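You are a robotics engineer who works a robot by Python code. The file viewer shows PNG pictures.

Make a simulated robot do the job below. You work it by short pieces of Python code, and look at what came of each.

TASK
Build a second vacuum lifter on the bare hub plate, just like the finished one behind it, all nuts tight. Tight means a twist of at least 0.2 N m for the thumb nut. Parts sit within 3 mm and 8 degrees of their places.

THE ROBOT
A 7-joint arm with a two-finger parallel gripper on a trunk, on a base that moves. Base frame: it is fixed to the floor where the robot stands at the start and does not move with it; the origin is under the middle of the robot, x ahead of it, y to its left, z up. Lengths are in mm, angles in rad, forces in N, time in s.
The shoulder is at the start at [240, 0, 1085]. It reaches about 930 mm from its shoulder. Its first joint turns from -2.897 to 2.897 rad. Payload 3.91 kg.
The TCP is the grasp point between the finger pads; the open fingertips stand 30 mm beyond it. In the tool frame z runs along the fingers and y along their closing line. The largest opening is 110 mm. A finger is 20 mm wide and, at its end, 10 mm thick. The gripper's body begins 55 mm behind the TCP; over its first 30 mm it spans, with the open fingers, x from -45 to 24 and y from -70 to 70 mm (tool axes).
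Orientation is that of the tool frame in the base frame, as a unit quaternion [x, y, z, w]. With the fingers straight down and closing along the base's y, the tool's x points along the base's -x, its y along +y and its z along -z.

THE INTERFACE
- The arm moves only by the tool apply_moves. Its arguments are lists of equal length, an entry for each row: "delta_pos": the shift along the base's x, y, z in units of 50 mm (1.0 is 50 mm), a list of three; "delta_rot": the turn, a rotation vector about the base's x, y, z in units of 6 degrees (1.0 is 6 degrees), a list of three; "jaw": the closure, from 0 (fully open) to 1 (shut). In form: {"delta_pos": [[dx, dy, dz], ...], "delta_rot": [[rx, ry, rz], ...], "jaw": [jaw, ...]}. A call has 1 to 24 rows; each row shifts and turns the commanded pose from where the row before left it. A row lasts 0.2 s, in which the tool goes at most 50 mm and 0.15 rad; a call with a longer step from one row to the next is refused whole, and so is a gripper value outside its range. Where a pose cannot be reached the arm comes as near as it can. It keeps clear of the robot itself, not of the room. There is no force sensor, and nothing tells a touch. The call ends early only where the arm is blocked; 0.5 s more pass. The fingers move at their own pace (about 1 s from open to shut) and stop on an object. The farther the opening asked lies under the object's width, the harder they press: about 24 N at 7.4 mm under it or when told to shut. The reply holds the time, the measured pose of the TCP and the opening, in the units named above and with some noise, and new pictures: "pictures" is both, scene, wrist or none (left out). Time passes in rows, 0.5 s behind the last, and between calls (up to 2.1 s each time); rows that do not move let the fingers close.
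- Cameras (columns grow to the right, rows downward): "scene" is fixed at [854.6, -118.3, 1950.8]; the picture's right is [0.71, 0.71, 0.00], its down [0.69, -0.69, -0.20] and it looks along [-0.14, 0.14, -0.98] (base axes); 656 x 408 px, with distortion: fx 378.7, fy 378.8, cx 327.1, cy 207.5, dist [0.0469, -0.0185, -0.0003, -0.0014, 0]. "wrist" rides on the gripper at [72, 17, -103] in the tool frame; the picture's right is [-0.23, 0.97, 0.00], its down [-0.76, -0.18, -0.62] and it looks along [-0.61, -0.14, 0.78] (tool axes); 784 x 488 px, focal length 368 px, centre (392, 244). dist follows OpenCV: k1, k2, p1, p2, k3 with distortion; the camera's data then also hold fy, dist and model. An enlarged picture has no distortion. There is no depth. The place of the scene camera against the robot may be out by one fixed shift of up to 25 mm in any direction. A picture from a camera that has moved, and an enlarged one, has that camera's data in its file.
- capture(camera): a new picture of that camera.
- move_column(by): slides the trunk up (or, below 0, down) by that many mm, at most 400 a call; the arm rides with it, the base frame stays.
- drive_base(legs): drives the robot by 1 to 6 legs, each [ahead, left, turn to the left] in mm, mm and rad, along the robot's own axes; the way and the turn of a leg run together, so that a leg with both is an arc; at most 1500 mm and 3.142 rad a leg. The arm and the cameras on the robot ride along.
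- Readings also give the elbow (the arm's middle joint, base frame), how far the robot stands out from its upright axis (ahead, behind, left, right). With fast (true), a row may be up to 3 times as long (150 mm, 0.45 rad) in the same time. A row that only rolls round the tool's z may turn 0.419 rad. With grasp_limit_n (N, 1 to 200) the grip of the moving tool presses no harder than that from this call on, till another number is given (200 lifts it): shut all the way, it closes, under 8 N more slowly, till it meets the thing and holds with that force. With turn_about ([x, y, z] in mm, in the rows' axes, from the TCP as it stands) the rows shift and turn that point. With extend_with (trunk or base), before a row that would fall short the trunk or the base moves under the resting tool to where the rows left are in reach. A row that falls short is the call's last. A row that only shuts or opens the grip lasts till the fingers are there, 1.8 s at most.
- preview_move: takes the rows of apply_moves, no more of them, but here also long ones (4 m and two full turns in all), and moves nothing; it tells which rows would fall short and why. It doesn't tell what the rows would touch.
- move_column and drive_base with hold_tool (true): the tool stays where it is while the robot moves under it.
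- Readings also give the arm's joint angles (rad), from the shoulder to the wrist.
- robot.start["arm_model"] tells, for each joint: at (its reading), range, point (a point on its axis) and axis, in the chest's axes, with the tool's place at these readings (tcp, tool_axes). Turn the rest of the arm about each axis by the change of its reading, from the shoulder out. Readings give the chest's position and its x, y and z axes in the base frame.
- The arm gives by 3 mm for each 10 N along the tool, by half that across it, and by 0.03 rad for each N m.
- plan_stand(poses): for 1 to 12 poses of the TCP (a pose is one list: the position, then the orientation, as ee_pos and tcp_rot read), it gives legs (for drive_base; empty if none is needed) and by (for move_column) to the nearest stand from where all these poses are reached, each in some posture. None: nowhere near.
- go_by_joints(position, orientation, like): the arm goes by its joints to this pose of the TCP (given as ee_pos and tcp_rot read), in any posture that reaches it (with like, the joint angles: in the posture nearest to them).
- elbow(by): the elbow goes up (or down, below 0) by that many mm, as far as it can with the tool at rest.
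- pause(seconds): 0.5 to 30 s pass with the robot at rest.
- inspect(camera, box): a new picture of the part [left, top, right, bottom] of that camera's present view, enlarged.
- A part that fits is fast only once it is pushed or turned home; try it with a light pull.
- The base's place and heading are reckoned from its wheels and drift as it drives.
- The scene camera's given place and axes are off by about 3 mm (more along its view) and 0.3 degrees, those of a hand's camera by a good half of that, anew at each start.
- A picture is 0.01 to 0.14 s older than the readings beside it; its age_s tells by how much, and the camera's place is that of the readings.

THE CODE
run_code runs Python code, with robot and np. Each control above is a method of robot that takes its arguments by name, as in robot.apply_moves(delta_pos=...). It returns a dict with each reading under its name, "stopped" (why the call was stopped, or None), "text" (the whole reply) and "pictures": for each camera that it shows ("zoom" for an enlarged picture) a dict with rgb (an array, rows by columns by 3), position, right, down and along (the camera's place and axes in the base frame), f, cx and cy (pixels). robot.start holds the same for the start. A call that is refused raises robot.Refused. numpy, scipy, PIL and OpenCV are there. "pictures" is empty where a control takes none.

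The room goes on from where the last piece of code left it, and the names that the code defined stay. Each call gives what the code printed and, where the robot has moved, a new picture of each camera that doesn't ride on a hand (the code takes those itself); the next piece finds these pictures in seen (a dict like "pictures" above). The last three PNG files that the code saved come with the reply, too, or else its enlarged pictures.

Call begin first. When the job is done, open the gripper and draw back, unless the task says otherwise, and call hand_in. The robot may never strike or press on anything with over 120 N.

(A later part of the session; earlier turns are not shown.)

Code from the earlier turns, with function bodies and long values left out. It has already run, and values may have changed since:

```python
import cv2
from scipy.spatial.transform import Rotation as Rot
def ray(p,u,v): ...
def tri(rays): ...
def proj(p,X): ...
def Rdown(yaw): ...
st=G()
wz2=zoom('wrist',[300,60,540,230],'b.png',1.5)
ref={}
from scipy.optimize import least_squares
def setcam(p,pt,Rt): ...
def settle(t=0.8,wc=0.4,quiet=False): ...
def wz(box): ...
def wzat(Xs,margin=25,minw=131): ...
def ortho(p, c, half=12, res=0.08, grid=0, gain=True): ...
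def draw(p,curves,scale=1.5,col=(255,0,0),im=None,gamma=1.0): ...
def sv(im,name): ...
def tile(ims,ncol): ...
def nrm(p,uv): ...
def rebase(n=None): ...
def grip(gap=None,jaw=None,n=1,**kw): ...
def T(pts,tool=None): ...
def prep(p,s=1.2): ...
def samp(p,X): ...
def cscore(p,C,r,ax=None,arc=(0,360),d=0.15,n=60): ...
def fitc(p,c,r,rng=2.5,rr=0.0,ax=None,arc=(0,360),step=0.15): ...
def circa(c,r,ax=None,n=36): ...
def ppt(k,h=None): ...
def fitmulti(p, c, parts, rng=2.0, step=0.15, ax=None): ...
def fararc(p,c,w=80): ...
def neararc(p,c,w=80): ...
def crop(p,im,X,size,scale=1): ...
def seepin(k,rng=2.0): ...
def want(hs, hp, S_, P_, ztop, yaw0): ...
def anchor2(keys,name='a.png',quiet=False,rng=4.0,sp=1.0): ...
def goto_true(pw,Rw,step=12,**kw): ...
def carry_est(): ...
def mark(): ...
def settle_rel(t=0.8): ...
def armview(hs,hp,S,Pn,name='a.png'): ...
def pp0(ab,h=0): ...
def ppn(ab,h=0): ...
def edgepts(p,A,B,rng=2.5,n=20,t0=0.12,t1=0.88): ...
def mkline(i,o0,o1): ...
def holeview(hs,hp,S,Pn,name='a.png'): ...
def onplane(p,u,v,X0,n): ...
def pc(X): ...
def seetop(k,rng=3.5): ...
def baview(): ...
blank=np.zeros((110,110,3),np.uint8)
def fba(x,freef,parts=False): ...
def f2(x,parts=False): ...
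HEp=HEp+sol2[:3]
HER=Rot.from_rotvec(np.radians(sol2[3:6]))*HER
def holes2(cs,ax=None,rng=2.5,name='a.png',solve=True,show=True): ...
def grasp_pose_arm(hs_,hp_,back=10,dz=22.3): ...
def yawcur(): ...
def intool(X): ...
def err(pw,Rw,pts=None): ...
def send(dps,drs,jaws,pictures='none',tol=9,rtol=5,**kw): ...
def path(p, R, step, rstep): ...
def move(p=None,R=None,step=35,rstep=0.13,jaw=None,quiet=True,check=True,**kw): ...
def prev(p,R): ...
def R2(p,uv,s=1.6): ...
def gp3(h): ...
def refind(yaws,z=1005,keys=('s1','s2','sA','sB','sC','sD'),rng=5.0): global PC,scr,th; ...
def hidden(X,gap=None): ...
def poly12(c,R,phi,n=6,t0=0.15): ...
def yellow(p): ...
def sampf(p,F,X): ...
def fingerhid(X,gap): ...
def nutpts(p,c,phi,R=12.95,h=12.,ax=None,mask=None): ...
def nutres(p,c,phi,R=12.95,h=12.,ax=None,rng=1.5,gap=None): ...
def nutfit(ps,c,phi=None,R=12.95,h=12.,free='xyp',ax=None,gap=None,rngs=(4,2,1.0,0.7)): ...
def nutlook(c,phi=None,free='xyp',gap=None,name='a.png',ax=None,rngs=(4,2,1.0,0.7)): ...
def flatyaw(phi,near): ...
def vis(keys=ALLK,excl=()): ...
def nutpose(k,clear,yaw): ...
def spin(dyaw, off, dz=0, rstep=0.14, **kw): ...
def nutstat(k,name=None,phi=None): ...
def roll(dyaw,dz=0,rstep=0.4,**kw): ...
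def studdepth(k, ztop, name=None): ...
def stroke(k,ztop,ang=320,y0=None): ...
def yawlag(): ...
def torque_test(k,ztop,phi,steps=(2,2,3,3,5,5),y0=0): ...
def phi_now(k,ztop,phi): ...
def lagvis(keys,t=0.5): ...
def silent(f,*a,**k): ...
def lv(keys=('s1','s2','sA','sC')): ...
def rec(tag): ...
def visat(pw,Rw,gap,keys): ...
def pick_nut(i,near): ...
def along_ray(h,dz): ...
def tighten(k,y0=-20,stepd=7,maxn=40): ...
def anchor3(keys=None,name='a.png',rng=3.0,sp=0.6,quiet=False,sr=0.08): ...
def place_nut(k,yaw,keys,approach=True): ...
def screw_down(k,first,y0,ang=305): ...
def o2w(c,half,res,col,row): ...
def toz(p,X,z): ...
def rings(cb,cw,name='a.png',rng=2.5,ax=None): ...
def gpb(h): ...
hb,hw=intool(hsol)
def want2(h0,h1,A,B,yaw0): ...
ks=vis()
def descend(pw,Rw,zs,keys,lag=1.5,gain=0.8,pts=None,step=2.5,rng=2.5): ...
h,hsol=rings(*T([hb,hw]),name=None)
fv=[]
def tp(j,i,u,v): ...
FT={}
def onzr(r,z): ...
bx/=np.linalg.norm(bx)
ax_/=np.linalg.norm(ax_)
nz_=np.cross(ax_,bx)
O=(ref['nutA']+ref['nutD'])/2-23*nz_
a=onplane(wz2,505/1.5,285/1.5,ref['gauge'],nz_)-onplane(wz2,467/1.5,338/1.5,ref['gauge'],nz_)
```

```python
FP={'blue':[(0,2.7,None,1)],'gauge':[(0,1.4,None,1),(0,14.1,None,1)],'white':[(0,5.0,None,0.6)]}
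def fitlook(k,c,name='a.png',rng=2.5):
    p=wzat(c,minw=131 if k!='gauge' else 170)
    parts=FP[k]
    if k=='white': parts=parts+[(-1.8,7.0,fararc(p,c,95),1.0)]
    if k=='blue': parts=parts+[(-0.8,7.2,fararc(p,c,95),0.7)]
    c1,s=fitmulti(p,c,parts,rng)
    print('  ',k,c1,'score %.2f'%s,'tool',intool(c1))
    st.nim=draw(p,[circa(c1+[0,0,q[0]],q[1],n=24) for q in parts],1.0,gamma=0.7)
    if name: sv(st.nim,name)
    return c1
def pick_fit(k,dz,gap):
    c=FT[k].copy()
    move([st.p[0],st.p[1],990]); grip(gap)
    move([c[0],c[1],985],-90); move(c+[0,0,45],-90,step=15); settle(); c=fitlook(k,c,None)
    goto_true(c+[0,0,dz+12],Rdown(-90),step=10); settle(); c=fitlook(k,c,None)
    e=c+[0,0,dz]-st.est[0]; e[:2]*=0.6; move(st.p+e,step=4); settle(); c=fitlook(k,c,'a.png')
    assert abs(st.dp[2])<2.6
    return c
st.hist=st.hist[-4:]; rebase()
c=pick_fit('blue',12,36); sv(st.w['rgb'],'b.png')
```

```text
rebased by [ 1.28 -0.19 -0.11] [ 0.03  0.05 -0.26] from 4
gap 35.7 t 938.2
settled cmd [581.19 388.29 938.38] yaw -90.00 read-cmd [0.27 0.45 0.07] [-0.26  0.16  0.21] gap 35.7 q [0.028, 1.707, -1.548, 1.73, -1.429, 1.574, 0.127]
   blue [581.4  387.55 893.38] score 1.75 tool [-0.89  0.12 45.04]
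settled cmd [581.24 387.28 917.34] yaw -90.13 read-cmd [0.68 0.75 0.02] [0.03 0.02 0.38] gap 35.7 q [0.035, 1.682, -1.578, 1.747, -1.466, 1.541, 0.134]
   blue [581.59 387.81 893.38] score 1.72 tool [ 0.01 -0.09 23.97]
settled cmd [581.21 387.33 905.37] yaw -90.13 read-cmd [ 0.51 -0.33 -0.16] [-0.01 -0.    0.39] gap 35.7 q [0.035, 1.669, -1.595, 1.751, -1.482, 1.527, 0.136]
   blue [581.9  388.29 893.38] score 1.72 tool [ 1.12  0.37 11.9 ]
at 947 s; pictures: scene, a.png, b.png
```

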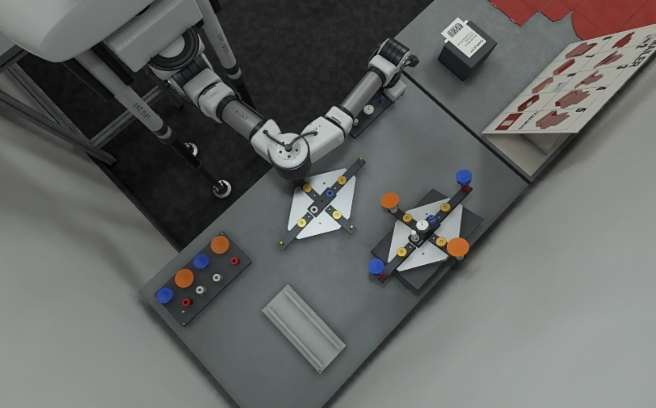

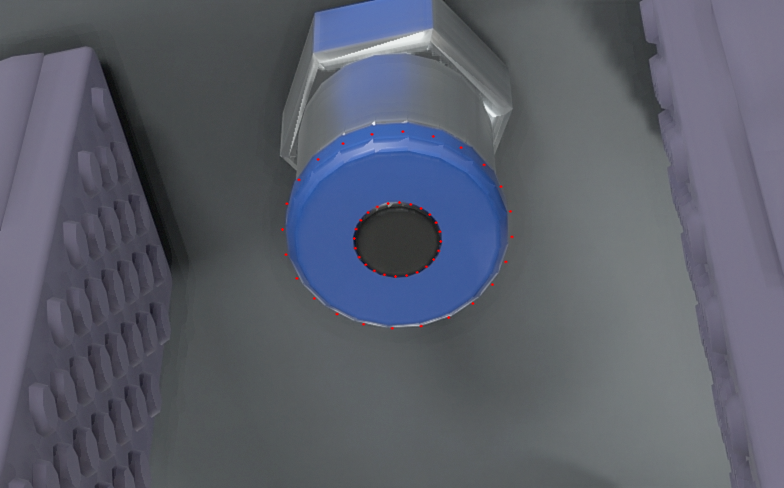

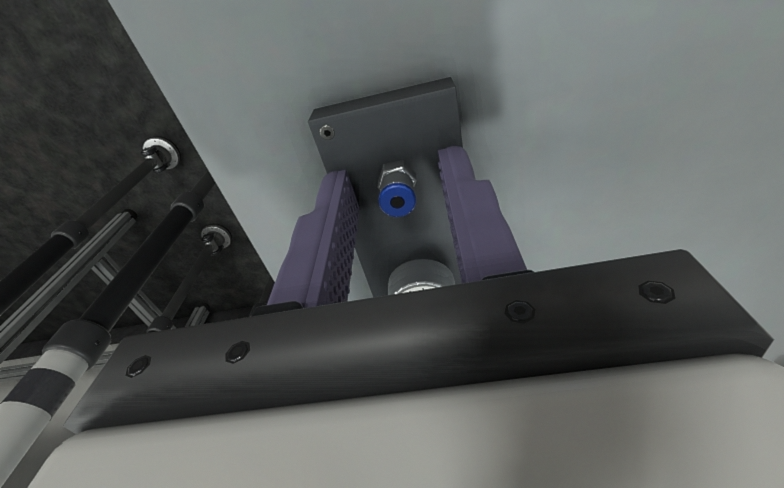

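```python
def pick_fit(k,dz,gap,yaw):
    c=FT[k].copy()
    move([st.p[0],st.p[1],975],step=20); grip(gap)
    move([c[0],c[1],975],yaw); move(c+[0,0,45],yaw,step=15); settle(); c=fitlook(k,c,None)
    goto_true(c+[0,0,dz+12],Rdown(yaw),step=10); settle(); c=fitlook(k,c,None)
    e=c+[0,0,dz]-st.est[0]; e[:2]*=0.6; move(st.p+e,step=4); settle(); c=fitlook(k,c,'a.png')
    assert abs(st.dp[2])<2.6
    return c
def pull(k,c):
    grip(jaw=1.0); settle(); c=fitlook(k,c,None); ct=intool(c)
    for dz in (3,6,12):
        move(st.p+[0,0,dz],step=3); settle(0.5); c=fitlook(k,T(ct),None)
    move([st.p[0],st.p[1],990],step=20); settle(); c=fitlook(k,T(ct),None)
    p=wzat(T([ct,ct+[0,0,42]]),margin=35); sv(draw(p,[],1.5,gamma=0.7),'b.png')
    return intool(c)
c=pick_fit('blue',12,28,0)
fh=pull('blue',c)
```

```text
gap 27.7 t 948.9
settled cmd [581.19 388.29 938.38] yaw 0.00 read-cmd [ 0.6   1.94 -0.53] [ 0.1  -0.1  -0.02] gap 27.7 q [0.026, 1.649, -1.489, 1.731, -1.484, 1.639, -1.431]
   blue [581.48 388.31 893.38] score 1.53 tool [ 0.13 -1.19 44.68]
settled cmd [581.12 387.15 917.7 ] yaw 0.01 read-cmd [-0.67  0.56 -0.06] [ 0.14 -0.23 -0.06] gap 27.7 q [0.031, 1.625, -1.518, 1.747, -1.511, 1.611, -1.424]
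   blue [582.   387.63 893.38] score 1.52 tool [-1.26  0.13 24.28]
settled cmd [581.89 387.23 905.42] yaw 0.01 read-cmd [ 0.16  0.47 -1.91] [ 0.13 -0.2  -0.05] gap 27.7 q [0.033, 1.609, -1.539, 1.747, -1.531, 1.593, -1.428]
   blue [581.95 387.91 893.38] score 1.57 tool [ 0.05  0.4  10.89]
gap 14.5 t 958.1
settled cmd [581.89 387.23 905.42] yaw 0.01 read-cmd [ 0.1   1.28 -1.9 ] [-0.24  0.12 -0.04] gap 14.5 q [0.03, 1.609, -1.539, 1.738, -1.524, 1.599, -1.431]
   blue [581.87 387.91 893.38] score 1.53 tool [ 0.05 -0.06 10.89]
settled cmd [581.89 387.23 908.42] yaw 0.01 read-cmd [ 0.05  0.62 -0.99] [-0.33  0.17 -0.04] gap 14.5 q [0.03, 1.614, -1.534, 1.738, -1.518, 1.604, -1.431]
   blue [581.84 387.5  896.93] score 1.51 tool [ 0.05 -0.06 10.89]
settled cmd [581.89 387.23 914.42] yaw 0.01 read-cmd [-0.39  1.23 -0.88] [-0.28  0.14  0.01] gap 14.5 q [0.026, 1.621, -1.525, 1.737, -1.51, 1.611, -1.431]
   blue [581.59 387.87 903.  ] score 1.51 tool [ 0.04 -0.06 10.89]
settled cmd [581.89 387.23 926.42] yaw 0.01 read-cmd [ 0.06  0.95 -1.65] [-0.3   0.17 -0.03] gap 14.5 q [0.028, 1.637, -1.51, 1.733, -1.492, 1.625, -1.433]
   blue [581.73 387.71 914.54] score 1.59 tool [ 0.17 -0.05 10.89]
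settled cmd [581.89 387.23 990.  ] yaw 0.01 read-cmd [ 0.91  0.6  -1.49] [-0.27  0.17 -0.02] gap 14.5 q [0.016, 1.705, -1.41, 1.693, -1.414, 1.716, -1.443]
   blue [582.25 387.49 978.21] score 1.62 tool [ 0.16 -0.06 10.89]
at 965 s; pictures: scene, a.png, b.png
```

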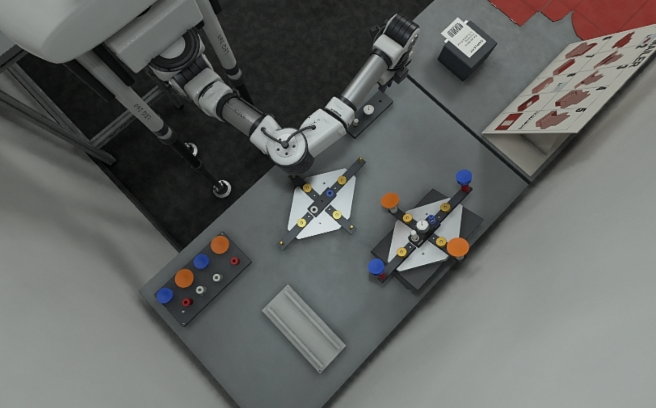

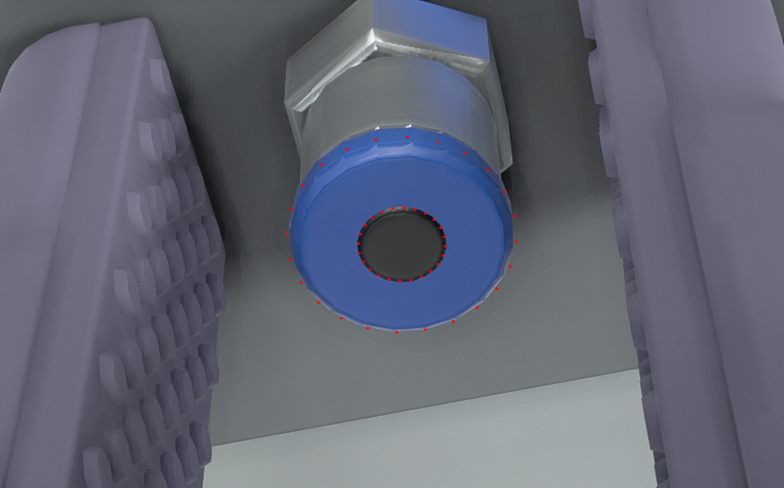

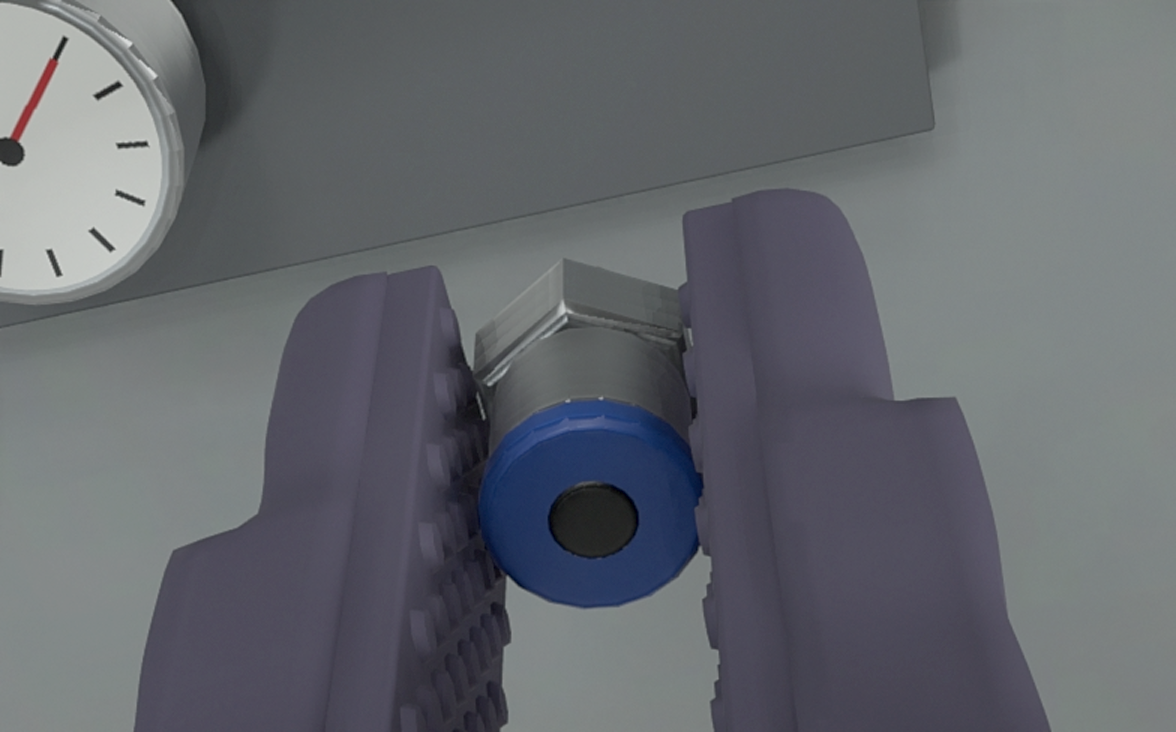

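```python
ports={'blue':ppn([0.3,32.8],24),'white':ppn([0.1,-33.2],24)}
Rw=Rdown(2.6)
move([690,60,990],2.6,step=25); move([700,36,965],2.6); settle()
ks=vis(); print(ks); anchor3(ks,name='b.png',rng=2.5)
h,hsol=rings(ports['blue']+[0,0,0.2],ports['white']+[0,0,0.2]); print([pc(x) for x in h],[pc(x) for x in hsol]); sv(st.w['rgb'],'c.png')
```

```text
settled cmd [700.  36. 965.] yaw 2.60 read-cmd [-1.29 -0.34 -1.07] [-0.39 -0.07 -0.04] gap 14.5 q [0.895, 1.686, -1.426, 1.922, -1.417, 1.67, -2.147]
['s2', 'sA', 'sD']
   s2 off [ 0.42 -0.05  0.  ] score 1.44
   sA off [ 0.57 -0.25  0.  ] score 1.86
   sD off [0.5  0.06 0.  ] score 1.75
  anchored [-0.63  0.14  0.32 -0.01 -0.01  0.02] res {'s2': 0.02, 'sA': 0.01, 'sD': 0.03}  true-cmd [-1.41 -0.06 -0.33] [-0.24 -0.05 -0.01]
   r 10.38   r 10.36  rings [683.15  68.07 898.01] [685.71   2.16 898.01] spacing 65.96 az 92.22 tool [14.02 33.08 66.51] [ 14.45 -32.87  66.79] 
   scaled [684.47  35.11 897.9 ] [13.98 33.09 66.62] [ 14.41 -32.9   66.9 ]
[array([ 0.47, 32.58, 24.2 ]), array([  0.02, -33.38,  24.2 ])] [array([ 0.51, 32.59, 24.09]), array([  0.05, -33.41,  24.09])]
at 970 s; pictures: scene, b.png, a.png, c.png
```

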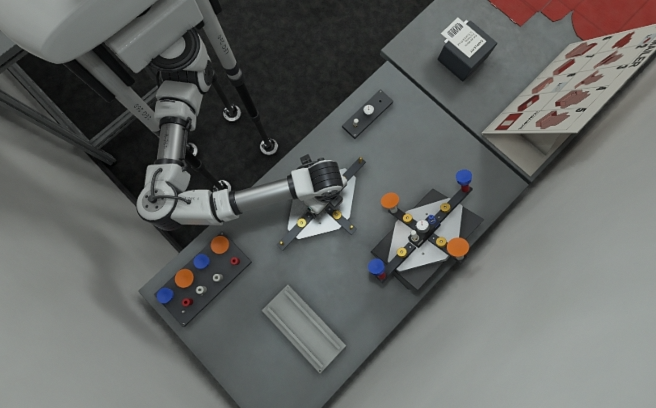

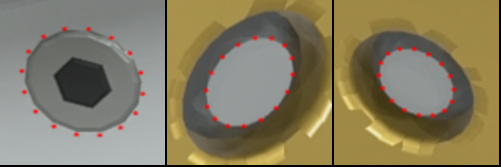

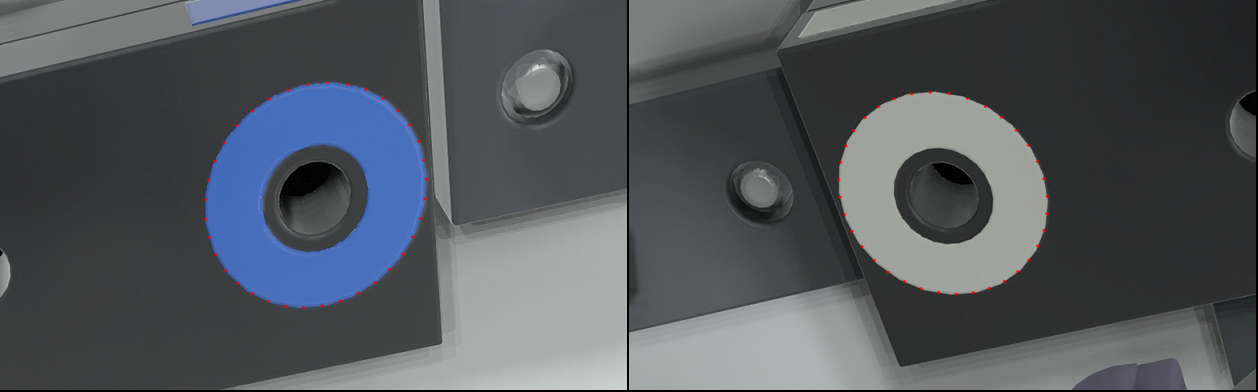

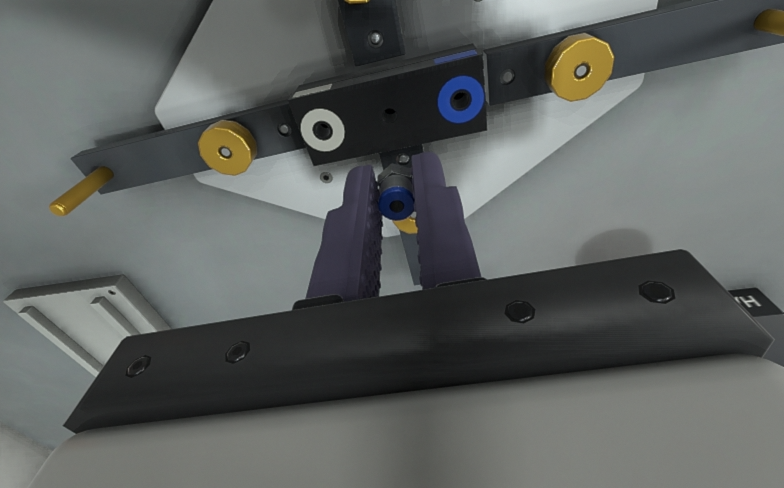

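```python
ports={'blue':ppn([0.48,32.6],24),'white':ppn([0.03,-33.38],24),'gauge':ppn([0.25,-0.4],24)}
FH={'blue':20.2,'white':30.3,'gauge':24.2}
def insert_fit(k,yaw,keys=None):
    Rw=Rdown(yaw); pw=ports[k]+[0,0,FH[k]]-Rw.apply(fh); zs=pw[2]
    goto_true(pw+[0,0,25],Rw,step=12); settle(); keys=keys or vis(); print(keys); anchor3(keys,name='b.png',rng=2.5)
    goto_true(pw+[0,0,19],Rw,step=4); settle(quiet=True); anchor3(keys,name=None,rng=2.5,quiet=True)
    ok=descend(pw,Rw,[zs+15,zs+13,zs+11,zs+9,zs+7,zs+5,zs+3,zs+1],keys,gain=0.5,lag=1.3)
    c=fitlook(k,T(fh)); print('above seat',c[2]-ports[k][2]-FH[k],pc(c))
    return pw,Rw,keys
pw,Rw,ks=insert_fit('blue',2.6)
```

```text
settled cmd [684.72  68.22 954.23] yaw 2.61 read-cmd [-1.3   0.42 -0.53] [ 0.04 -0.12 -0.08] gap 14.5 q [0.846, 1.676, -1.443, 1.969, -1.424, 1.642, -2.054]
['s1', 's2', 'sA', 'sB', 'sD']
   s1 off [ 0.05 -0.89  0.  ] score 1.36
   s2 off [ 0.36 -1.2   0.  ] score 1.43
   sA off [ 0.27 -0.64  0.  ] score 1.59
   sB off [ 0.04 -0.97  0.  ] score 1.43
   sD off [ 0.32 -1.42  0.  ] score 1.79
  anchored [ 0.02  0.78 -0.62  0.05 -0.01  0.01] res {'s1': 0.05, 's2': 0.01, 'sA': 0.06, 'sB': 0.05, 'sD': 0.02}  true-cmd [-0.76  1.03 -0.93] [ 0.07 -0.09 -0.04]
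  anchored [ 0.06  0.49  0.13  0.04  0.03 -0.01] res {'s1': 0.07, 's2': 0.02, 'sA': 0.03, 'sB': 0.08, 'sD': 0.01}  true-cmd [ 0.03  0.92 -0.2 ] [ 0.02  0.17 -0.05]
  z 943.9 err [ 0.8  -0.14  0.06] rot [-0.04  0.26 -0.  ] true-cmd [ 0.44  0.84 -0.14] 
  z 941.9 err [0.07 0.56 0.03] rot [-0.03  0.25 -0.  ] true-cmd [ 0.11  1.46 -0.11] 
  z 939.9 err [-0.16  0.22 -0.43] rot [-0.03  0.27 -0.01] true-cmd [-0.09  1.4  -0.54] 
  z 937.9 err [ 0.52 -0.5  -0.47] rot [-0.03  0.27 -0.01] true-cmd [ 0.51  0.8  -1.01] 
  z 935.9 err [ 0.47 -0.46  0.51] rot [-0.03  0.26  0.01] true-cmd [ 0.72  0.59 -0.5 ] 
  z 933.9 err [ 0.1  -0.08 -0.37] rot [-0.03  0.26  0.  ] true-cmd [ 0.59  0.74 -0.87] 
  z 931.9 err [ 0.11 -0.07  0.13] rot [-0.02  0.25  0.01] true-cmd [ 0.59  0.74 -0.75] 
  z 929.9 err [ 0.16 -0.08  0.05] rot [-0.03  0.25 -0.  ] true-cmd [ 0.65  0.74 -0.7 ] 
   blue [683.21  68.01 919.06] score 1.60 tool [ 0.22 -0.05 10.89]
above seat 1.0468637976594444 [ 0.53 32.52 45.25]
at 982 s; pictures: scene, b.png, a.png
```

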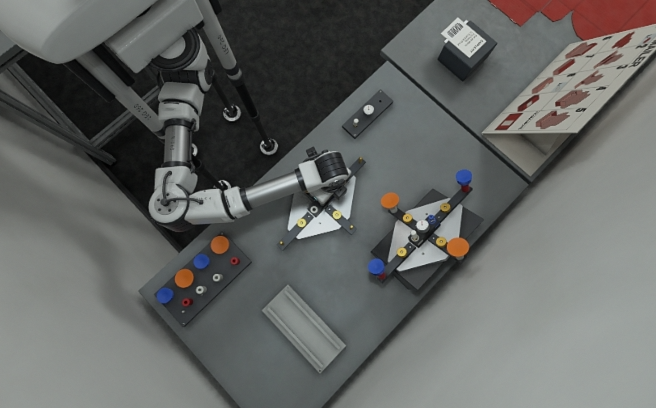

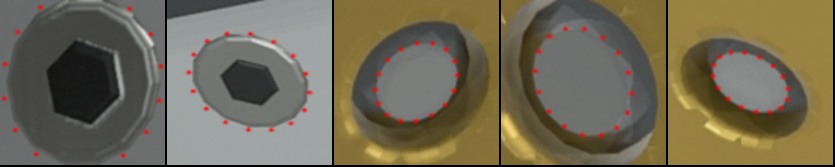

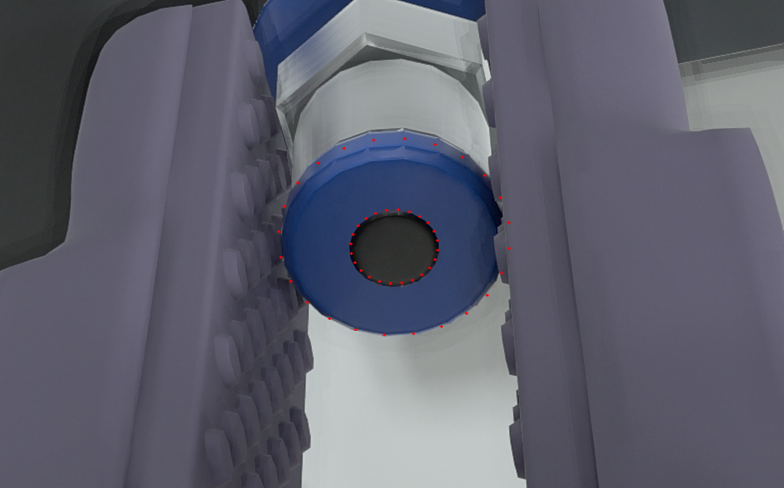

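```python
def probe(k,dzs,keys,name=None):
    for dz in dzs:
        move(st.p+[0,0,dz],step=2); settle(0.6,quiet=True); silent(anchor3,keys,name=None,rng=2.5,sp=0.8)
        c=silent(fitlook,k,T(fh),name); ct=intool(c); slip=-(ct[0]-fh[0])/((HEp[0]-fh[0])/(fh[2]-HEp[2]))
        print('  dz %.1f  cmd z %.1f lag %.2f above seat %.2f  slip in hand %.2f'%(dz,st.p[2],st.est[0][2]-st.p[2],c[2]-ports[k][2]-FH[k],slip),st.last['finger_gap'])
probe('blue',[-1.5,-1.5,-1.5,-2,5,2,2],ks,'a.png')
```

```text
dz -1.5  cmd z 929.2 lag -0.71 above seat -0.46  slip in hand -0.09 14.5
  dz -1.5  cmd z 927.7 lag 0.50 above seat -0.75  slip in hand -0.09 14.5
  dz -1.5  cmd z 926.2 lag 2.01 above seat -0.74  slip in hand -0.06 14.5
  dz -2.0  cmd z 924.2 lag 3.99 above seat -0.77  slip in hand -0.02 14.5
  dz 5.0  cmd z 929.2 lag -0.87 above seat -0.62  slip in hand -0.04 14.5
  dz 2.0  cmd z 931.2 lag -1.30 above seat 0.95  slip in hand -0.05 14.5
  dz 2.0  cmd z 933.2 lag -0.97 above seat 3.28  slip in hand -0.04 14.5
at 991 s; pictures: scene, a.png
```

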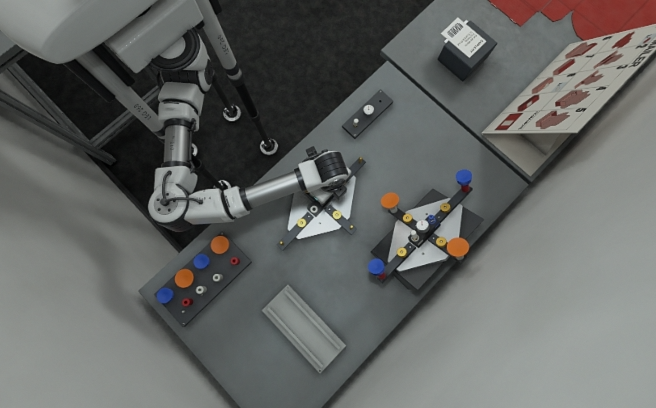

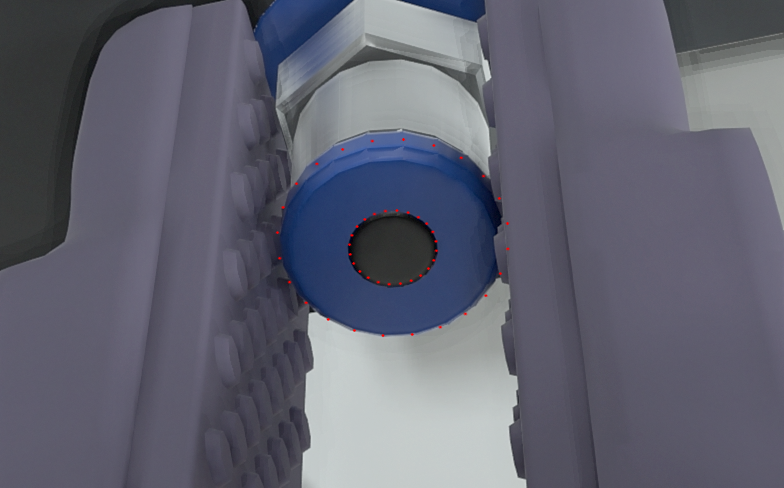

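```python
def ringz(k):
    c=ports[k]+[0,0,0.2]; p=wzat(c); best=None
    # slide along the vertical through the port
    zs=np.arange(-2,6,0.05); s=cscore(p,c+zs[:,None]*np.array([0,0,1.]),10.38); c1=c+[0,0,zs[s.argmax()]]
    c2,r2,s2=fitc(p,c1,10.38,1.2,0.3); print('  ring',k,'dz',round(zs[s.argmax()],2),pc(c2),'r %.2f'%r2); return p
p=ringz('white'); sv(cv2.resize(st.w['rgb'],None,fx=1.5,fy=1.5),'a.png')
p=wz([270,60,520,216]); sv(draw(p,[circa(ports['white']+[0,0,.2],10.38),circa(ports['blue']+[0,0,.2],10.38)],1.5,gamma=0.6),'b.png')
```

```text
ring white dz 3.3 [ -0.1  -33.52  27.5 ] r 10.40
at 991 s; pictures: a.png, b.png
```

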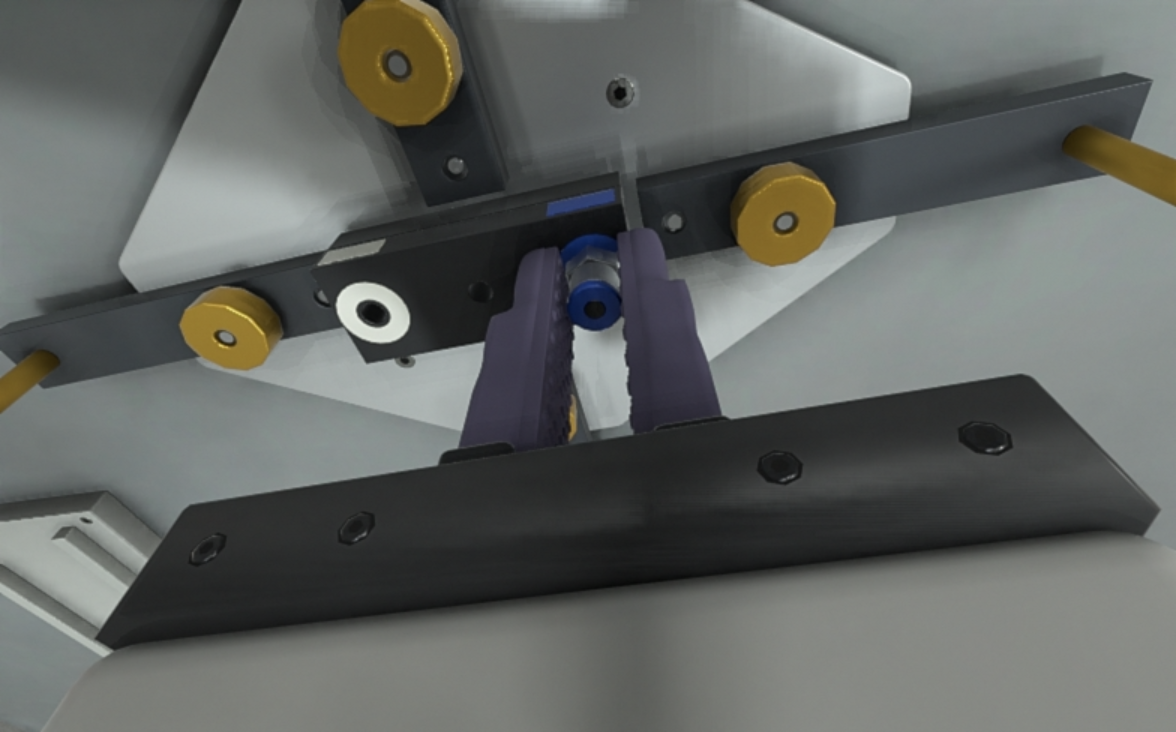

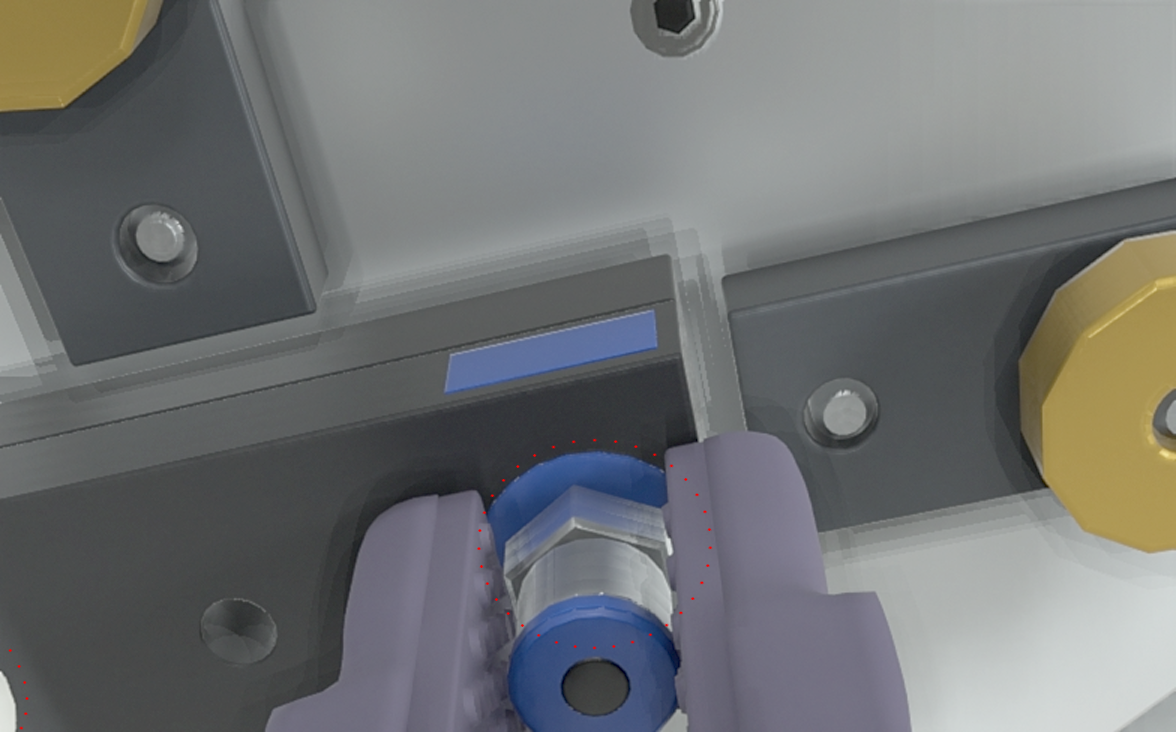

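```python
probe('blue',[-3,-2,-3,-3],ks); ringz('white')
move(st.p+[0,0,5.5]); grip(24); settle(); anchor3(ks,name=None,rng=2.5,quiet=True); ringz('white'); c=fitlook('blue',T(fh),None); print(pc(c))
move(st.p+[0,0,30],step=10); st.hist=st.hist[-2:]; settle(); rebase()
c=pick_fit('white',4,28,0); sv(st.w['rgb'],'b.png')
```

```text
dz -3.0  cmd z 930.2 lag -0.60 above seat 0.65  slip in hand -0.05 14.5
  dz -2.0  cmd z 928.2 lag 0.13 above seat -0.62  slip in hand -0.05 14.5
  dz -3.0  cmd z 925.2 lag 3.11 above seat -0.64  slip in hand -0.04 14.5
  dz -3.0  cmd z 922.2 lag 5.86 above seat -0.90  slip in hand 0.16 14.5
  ring white dz -0.35 [ -0.04 -33.44  23.85] r 10.39
gap 23.7 t 997.4
settled cmd [682.83  67.34 927.65] yaw 2.64 read-cmd [-0.15  0.07 -0.2 ] [-0.16  0.09 -0.07] gap 23.7 q [0.848, 1.649, -1.494, 1.981, -1.468, 1.614, -2.049]
  anchored [ 0.21  0.72  0.41  0.01 -0.01 -0.01] res {'s1': 0.05, 's2': 0.01, 'sA': 0.04, 'sB': 0.04, 'sD': 0.01}  true-cmd [0.12 0.76 0.3 ] [-0.09  0.04 -0.05]
  ring white dz -1.2 [  0.15 -33.29  23.  ] r 10.45
   blue [682.86  68.66 917.06] score 1.65 tool [ 0.04  0.59 10.89]
[ 0.21 33.18 43.24]
settled cmd [682.83  67.34 957.65] yaw 2.64 read-cmd [1.04 0.54 0.45] [-0.03  0.21 -0.05] gap 23.6 q [0.846, 1.686, -1.438, 1.965, -1.41, 1.651, -2.056]
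rebased by [0.52 0.49 2.03] [-0.07  0.09 -0.05] from 3
gap 28.0 t 1001.7
settled cmd [581.66 277.95 949.44] yaw 0.00 read-cmd [-0.32  0.23 -3.04] [-0.25 -0.29  0.12] gap 28.0 q [0.342, 1.751, -1.503, 2.009, -1.384, 1.559, -1.473]
   white [582.57 277.75 904.44] score 1.20 tool [-0.97 -0.23 43.18]
settled cmd [582.76 277.62 922.27] yaw -0.07 read-cmd [ 0.13  0.49 -1.39] [ 0.03 -0.07  0.18] gap 28.0 q [0.344, 1.716, -1.552, 2.019, -1.431, 1.522, -1.47]
   white [584.35 277.65 904.44] score 0.94 tool [-1.55 -0.31 16.99]
settled cmd [583.67 277.46 909.27] yaw -0.07 read-cmd [-0.76 -0.59 -3.42] [ 0.05 -0.05  0.16] gap 28.0 q [0.344, 1.7, -1.578, 2.023, -1.457, 1.504, -1.47]
   white [583.61 277.54 904.44] score 0.82 tool [-0.4   0.42  2.78]
Traceback (most recent call last):
  File "code115", line 4, in <module>
    c=pick_fit('white',4,28,0); sv(st.w['rgb'],'b.png')
  File "code110", line 7, in pick_fit
    assert abs(st.dp[2])<2.6
           ^^^^^^^^^^^^^^^^^
AssertionError
at 1009 s; pictures: scene, a.png
```

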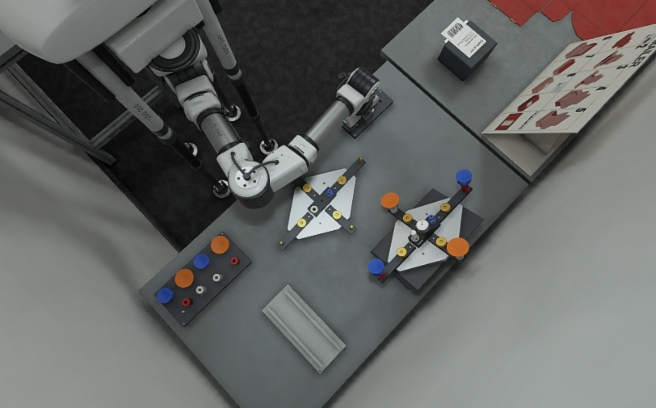

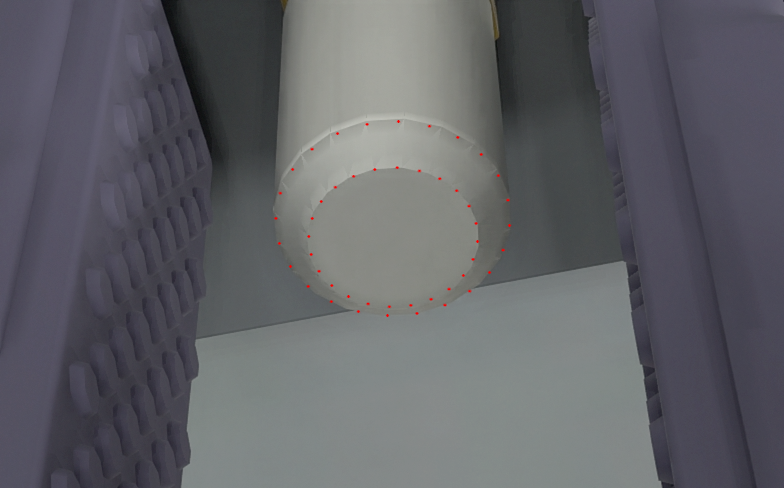

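```python
st.hist=st.hist[-3:]; rebase(); settle()
TF={'white':FT['white'].copy(),'gauge':FT['gauge'].copy(),'blue':FT['blue'].copy(),'t1':np.array([559.0,412.7,873.4]),'t2':np.array([604.5,253.5,873.4])}
def fitfeat(k,p,c,rng=3.0):
    if k[0]=='t':
        c1,s=fitmulti(p,c,[(0,2.5,None,1),(0,1.1,None,1)],rng); r=2.5
    else:
        parts=FP[k]
        if k=='white': parts=parts+[(-1.8,7.0,None,1.0)]
        c1,s=fitmulti(p,c,parts,rng); r=parts[-1][1] if k!='white' else 5
    return c1,s,crop(p,draw(p,[circa(c1,r,n=16),[c1]],1,gamma=0.7),c1,200)
def inpic(p,X,m=25):
    u,v=proj(p,X); return m<u<p['rgb'].shape[1]-m and m<v<p['rgb'].shape[0]-m
OB=[];ims=[]
for d in fv:
    ob={}
    for k,X in TF.items():
        ps=[p for p in d['z'] if inpic(p,X,25 if k[0]=='t' else 120)]
        if not ps: ims.append(blank); continue
        c,s,im=fitfeat(k,ps[0],X); ob[k]=nrm(ps[0],proj(ps[0],c)); ims.append(im)
    OB.append((d['w']['tool'],ob))
ob={}
for k,X in TF.items():
    if k=='blue' or (k!='white' and hidden(X)): ims.append(blank); continue
    p=wzat(X,minw=170 if k=='gauge' else 131); c,s,im=fitfeat(k,p,X); ob[k]=nrm(p,proj(p,c)); ims.append(im)
OB.append((st.est,ob)); sv(tile(ims,5),'a.png'); sv(st.w['rgb'],'b.png')
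def miniba(OB,TF,sp=0.5,sr=0.07):
    ks=[k for k in TF if sum(k in o for _,o in OB)>=2]; X0=np.array([TF[k] for k in ks]); n=3*len(ks)
    def f(x,parts=False):
        X=X0+x[:n].reshape(-1,3); dv=x[n:].reshape(-1,6); ri=[]
        for j,((pt,Rt),ob) in enumerate(OB):
            p=pt+dv[j,:3]; R=Rot.from_rotvec(np.radians(dv[j,3:]))*Rt; c=(R*HER).inv().apply(X-p-R.apply(HEp))
            ri+=[(c[i,:2]/c[i,2]-ob[k])*c[i,2] for i,k in enumerate(ks) if k in ob]
        ri=np.array(ri)
        if parts: return X,dv,np.linalg.norm(ri,axis=1)
        e=ri/0.07; nn=np.linalg.norm(e,axis=1,keepdims=True)+1e-9; e=e*np.sqrt(np.log1p(nn**2/4)*4)/nn
        return np.r_[e.ravel(),(dv*np.array([1/sp]*3+[1/sr]*3)).ravel()]
    x=least_squares(f,np.zeros(n+6*len(OB))).x; X,dv,res=f(x,True); print('res',res); print(dv)
    out=dict(zip(ks,X)); [print(k,v) for k,v in out.items()]
    return out,[(pt+dv[j,:3],Rot.from_rotvec(np.radians(dv[j,3:]))*Rt) for j,((pt,Rt),ob) in enumerate(OB)]
TFX,poses=miniba(OB,TF); print('white in tool',poses[-1][1].inv().apply(TFX['white']-poses[-1][0]))
```

```text
rebased by [-0.32  0.04 -2.62] [-0.06 -0.14  0.15] from 3
settled cmd [583.35 277.5  906.66] yaw 0.08 read-cmd [-0.44 -0.63 -0.8 ] [0.11 0.08 0.  ] gap 28.0 q [0.344, 1.7, -1.578, 2.023, -1.457, 1.504, -1.47]
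res [0.02 0.01 0.01 0.01 0.01 0.01 0.   0.01 0.02 0.01 0.01]
[[-0.09  0.47  0.31  0.01  0.01  0.  ]
 [ 0.4  -0.04 -0.09  0.   -0.01 -0.01]
 [ 0.1  -0.54 -0.24 -0.02 -0.    0.01]
 [-0.4   0.11  0.02  0.    0.    0.01]]
white [581.69 277.91 905.39]
gauge [581.58 333.04 897.74]
blue [581.49 388.14 893.55]
t1 [559.18 412.04 873.32]
white in tool [1.   0.68 0.81]
at 1010 s; pictures: scene, a.png, b.png
```

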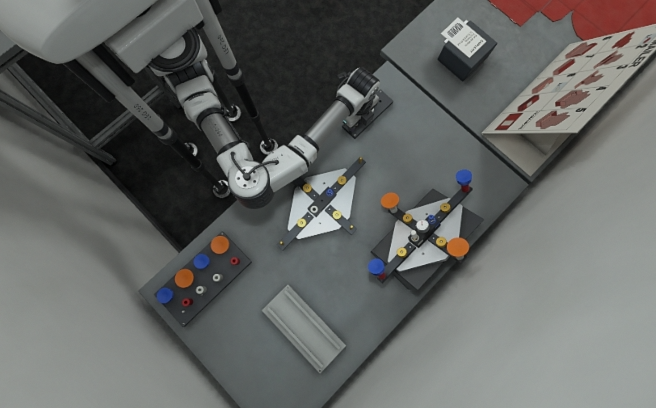

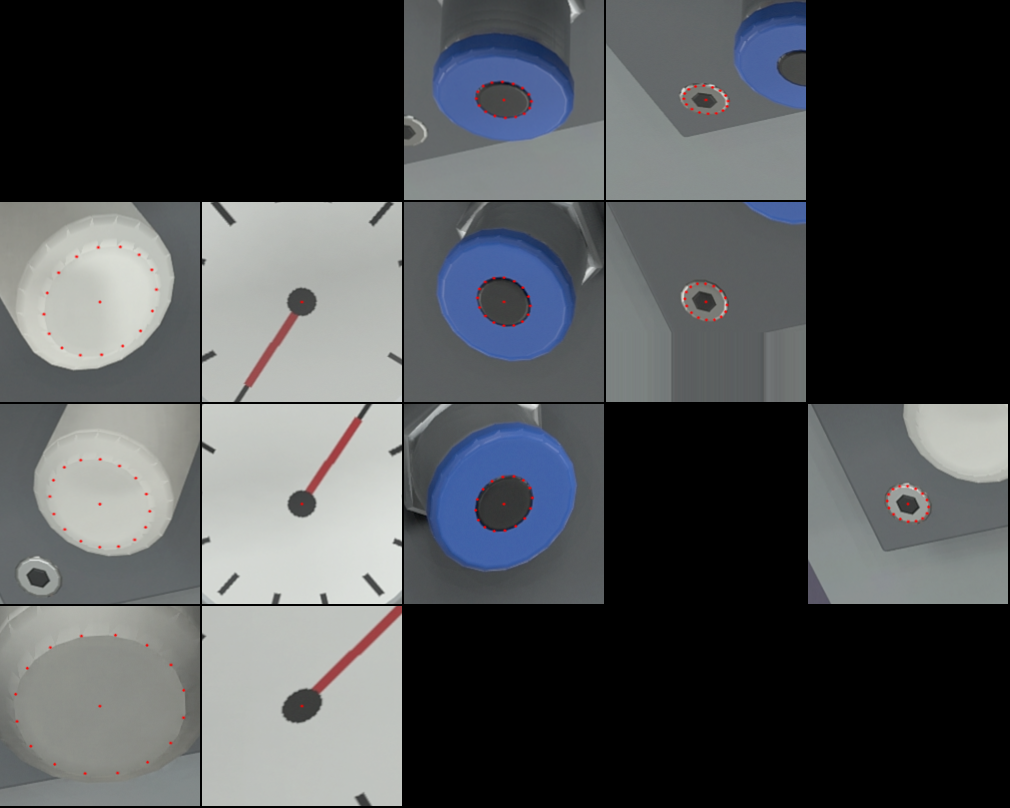

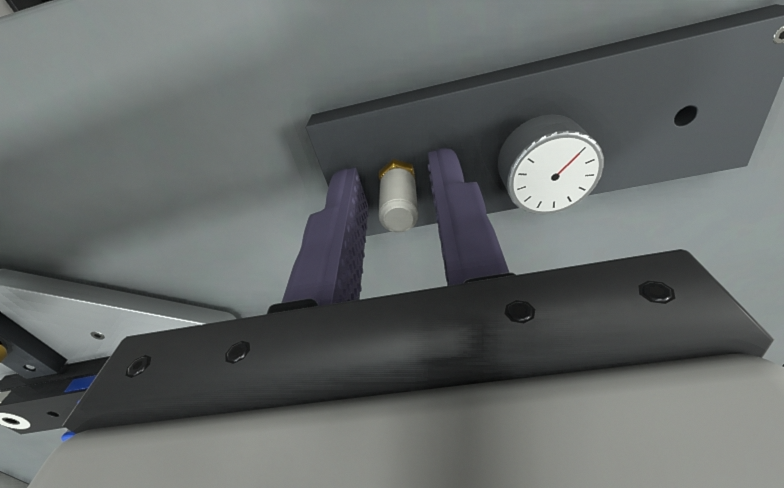

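```python
FT['white']=TFX['white']; FT['gauge']=TFX['gauge']; FH['white']=32.0; FH['gauge']=24.3
st.est=poses[-1]; st.w=setcam(st.w,*st.est); ct=intool(FT['white'])
def fitlook(k,c,name='a.png',rng=2.5):
    p=wzat(c,minw=131 if k!='gauge' else 190)
    parts=FP[k]
    if k=='white': parts=[(0,4.9,None,0.6),(-1.8,6.9,fararc(p,c,95),0.6),(-1.8,6.9,neararc(p,c,85),0.4)]
    if k=='blue': parts=parts+[(-0.8,7.0,fararc(p,c,95),0.5)]
    c1,s=fitmulti(p,c,parts,rng)
    print('  ',k,c1,'score %.2f'%s,'tool',intool(c1))
    st.nim=draw(p,[circa(c1+[0,0,q[0]],q[1],n=24) for q in parts],1.0,gamma=0.7)
    if name: sv(st.nim,name)
    return c1
def pull(k,ct):
    grip(jaw=1.0); settle(); c=fitlook(k,T(ct),None); ct=intool(c)
    for dz in (4,14):
        move(st.p+[0,0,dz],step=3); settle(0.5); c=fitlook(k,T(ct),None)
    move([st.p[0],st.p[1],995],step=20); settle(); c=fitlook(k,T(ct),None)
    p=wzat(T([ct,ct+[0,0,42]]),margin=35); sv(draw(p,[],1.2,gamma=0.7),'c.png')
    return intool(c)
fh=pull('white',ct)
move([690,10,995],2.6,step=25); move([700,30,975],2.6); settle()
ks=vis(); print(ks); anchor3(ks,name=None,rng=2.5)
c=ports['white']+[0,0,0.2]; p=wzat(c); c2,r2,s2=fitc(p,c,10.38,1.5,0.3); print('white port',pc(c2),r2); ports['white']=c2-[0,0,0.2]
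pw,Rw,ks=insert_fit('white',2.6)
```

```text
gap 14.6 t 1010.5
settled cmd [583.35 277.5  906.66] yaw 0.08 read-cmd [-0.44 -0.64 -0.7 ] [0.11 0.08 0.  ] gap 14.6 q [0.344, 1.7, -1.578, 2.023, -1.457, 1.506, -1.47]
   white [582.07 276.84 905.43] score 0.88 tool [ 1.02 -0.28  0.81]
settled cmd [583.35 277.5  910.66] yaw 0.08 read-cmd [-0.07 -0.97  1.07] [ 0.1   0.07 -0.02] gap 14.6 q [0.344, 1.705, -1.569, 2.021, -1.447, 1.511, -1.471]
   white [582.3  276.66 910.49] score 0.98 tool [ 1.01 -0.26  0.81]
settled cmd [583.35 277.5  924.66] yaw 0.08 read-cmd [-0.14  0.84 -0.05] [ 0.06 -0.    0.  ] gap 14.6 q [0.344, 1.721, -1.543, 2.014, -1.422, 1.527, -1.475]
   white [582.25 277.75 923.82] score 1.07 tool [ 1.02 -0.26  0.81]
settled cmd [583.35 277.5  995.  ] yaw 0.08 read-cmd [-1.08 -0.44  1.41] [ 0.09  0.05 -0.02] gap 14.6 q [0.349, 1.806, -1.412, 1.974, -1.29, 1.618, -1.494]
   white [581.69 276.98 995.04] score 1.15 tool [ 1.01 -0.26  0.81]
settled cmd [700.  30. 975.] yaw 2.60 read-cmd [2.48 0.34 0.82] [-0.19  0.13  0.14] gap 14.6 q [0.901, 1.684, -1.4, 1.901, -1.405, 1.696, -2.171]
['s2', 'sA', 'sD']
   s2 off [-0.89 -0.08  0.  ] score 1.38
   sA off [-0.68 -0.33  0.  ] score 1.82
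   sD off [-0.83  0.08  0.  ] score 1.73
  anchored [ 0.59  0.18  0.44 -0.01 -0.03  0.04] res {'s2': 0.02, 'sA': 0.01, 'sD': 0.02}  true-cmd [2.08 0.38 0.94] [-0.12  0.05  0.13]
white port [ -0.45 -32.56  24.2 ] 10.372643061384728
settled cmd [684.13   2.87 954.68] yaw 2.47 read-cmd [ 0.98 -0.3   0.28] [-0.24  0.14  0.27] gap 14.6 q [0.995, 1.653, -1.422, 1.979, -1.436, 1.676, -2.194]
['s1', 'sA', 'sD']
   s1 off [ 0.33 -0.16  0.  ] score 1.78
   sA off [ 0.19 -0.03  0.  ] score 1.83
   sD off [-0.18 -0.16  0.  ] score 1.59
  anchored [ 0.07  0.21 -0.03 -0.05  0.03  0.09] res {'s1': 0.31, 'sA': 0.04, 'sD': 0.05}  true-cmd [0.66 0.03 0.14] [-0.19  0.11  0.25]
  anchored [-0.14  0.46 -0.13 -0.02  0.03  0.05] res {'s1': 0.03, 'sA': 0.58, 'sD': 0.03}  true-cmd [ 0.19  0.67 -0.56] [-0.15  0.12  0.01]
  z 945.6 err [0.34 0.   0.4 ] rot [ 0.03  0.02 -0.25] true-cmd [ 0.76  0.35 -0.16] 
  z 943.6 err [-0.1   0.57  0.  ] rot [ 0.04  0.02 -0.31] true-cmd [ 0.5   0.92 -0.16] 
  z 941.6 err [-0.81 -0.07 -0.59] rot [ 0.02 -0.01 -0.31] true-cmd [-0.26  0.57 -0.75] 
  z 939.6 err [-0.   -0.82 -0.11] rot [ 0.04  0.03 -0.31] true-cmd [ 0.14 -0.22 -0.86] 
  z 937.6 err [ 0.03  0.01 -0.18] rot [-0.05 -0.   -0.3 ] true-cmd [ 0.18  0.2  -1.03] 
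  z 935.6 err [ 0.03 -0.09  0.83] rot [ 0.01  0.01 -0.29] true-cmd [ 0.17  0.1  -0.2 ] 
  z 933.6 err [-0.07  0.1  -0.65] rot [-0.08  0.01 -0.3 ] true-cmd [ 0.07  0.29 -0.85] 
  z 931.6 err [-0.07 -0.07  0.35] rot [ 0.01  0.02 -0.29] true-cmd [ 0.08  0.12 -0.5 ] 
   white [685.17   2.94 931.16] score 1.27 tool [ 0.98 -0.2   0.81]
above seat 1.346769835405098 [ -0.48 -32.57  57.35]
at 1033 s; pictures: scene, c.png, b.png, a.png
```

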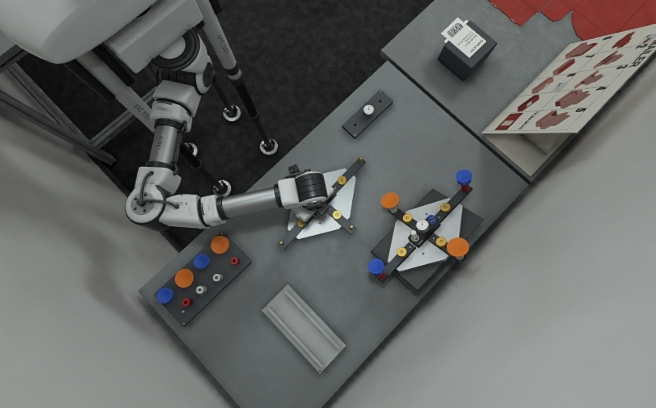

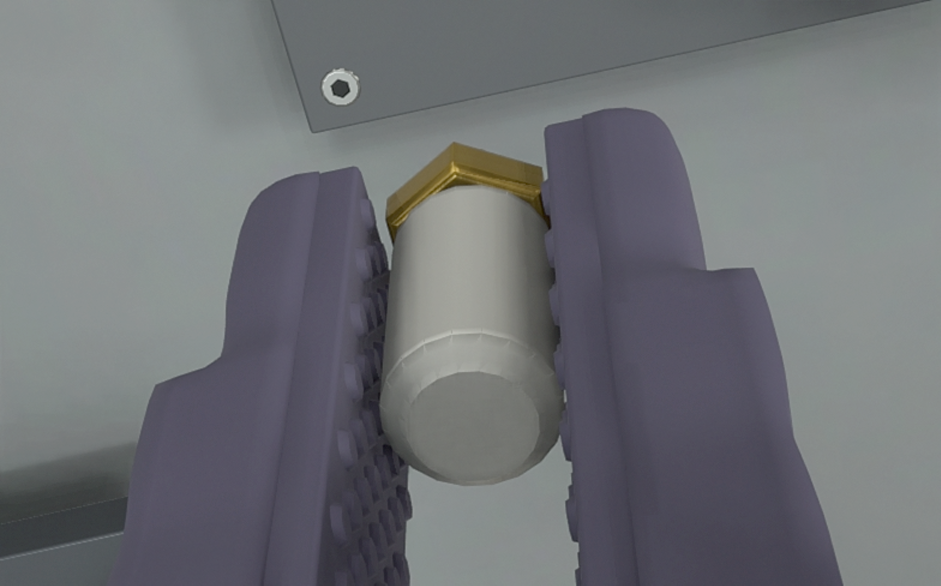

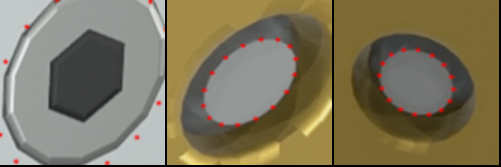

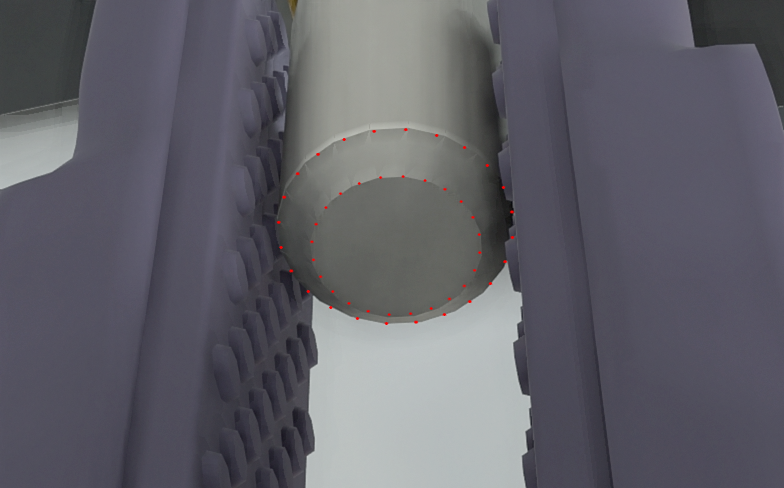

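```python
import inspect as _i
probe('white',[-1.5,-1.5,-1.5,-2],ks,name='a.png')
p=robot.capture(camera='wrist')['pictures']['wrist']; sv(p['rgb'],'b.png')
```

```text
dz -1.5  cmd z 931.0 lag -0.05 above seat 0.30  slip in hand 0.05 14.6
  dz -1.5  cmd z 929.5 lag 0.87 above seat -0.28  slip in hand 0.06 14.6
  dz -1.5  cmd z 928.0 lag 2.35 above seat -0.31  slip in hand 0.08 14.6
  dz -2.0  cmd z 926.0 lag 4.33 above seat -0.32  slip in hand 0.10 14.6
at 1037 s; pictures: scene, a.png, b.png
```

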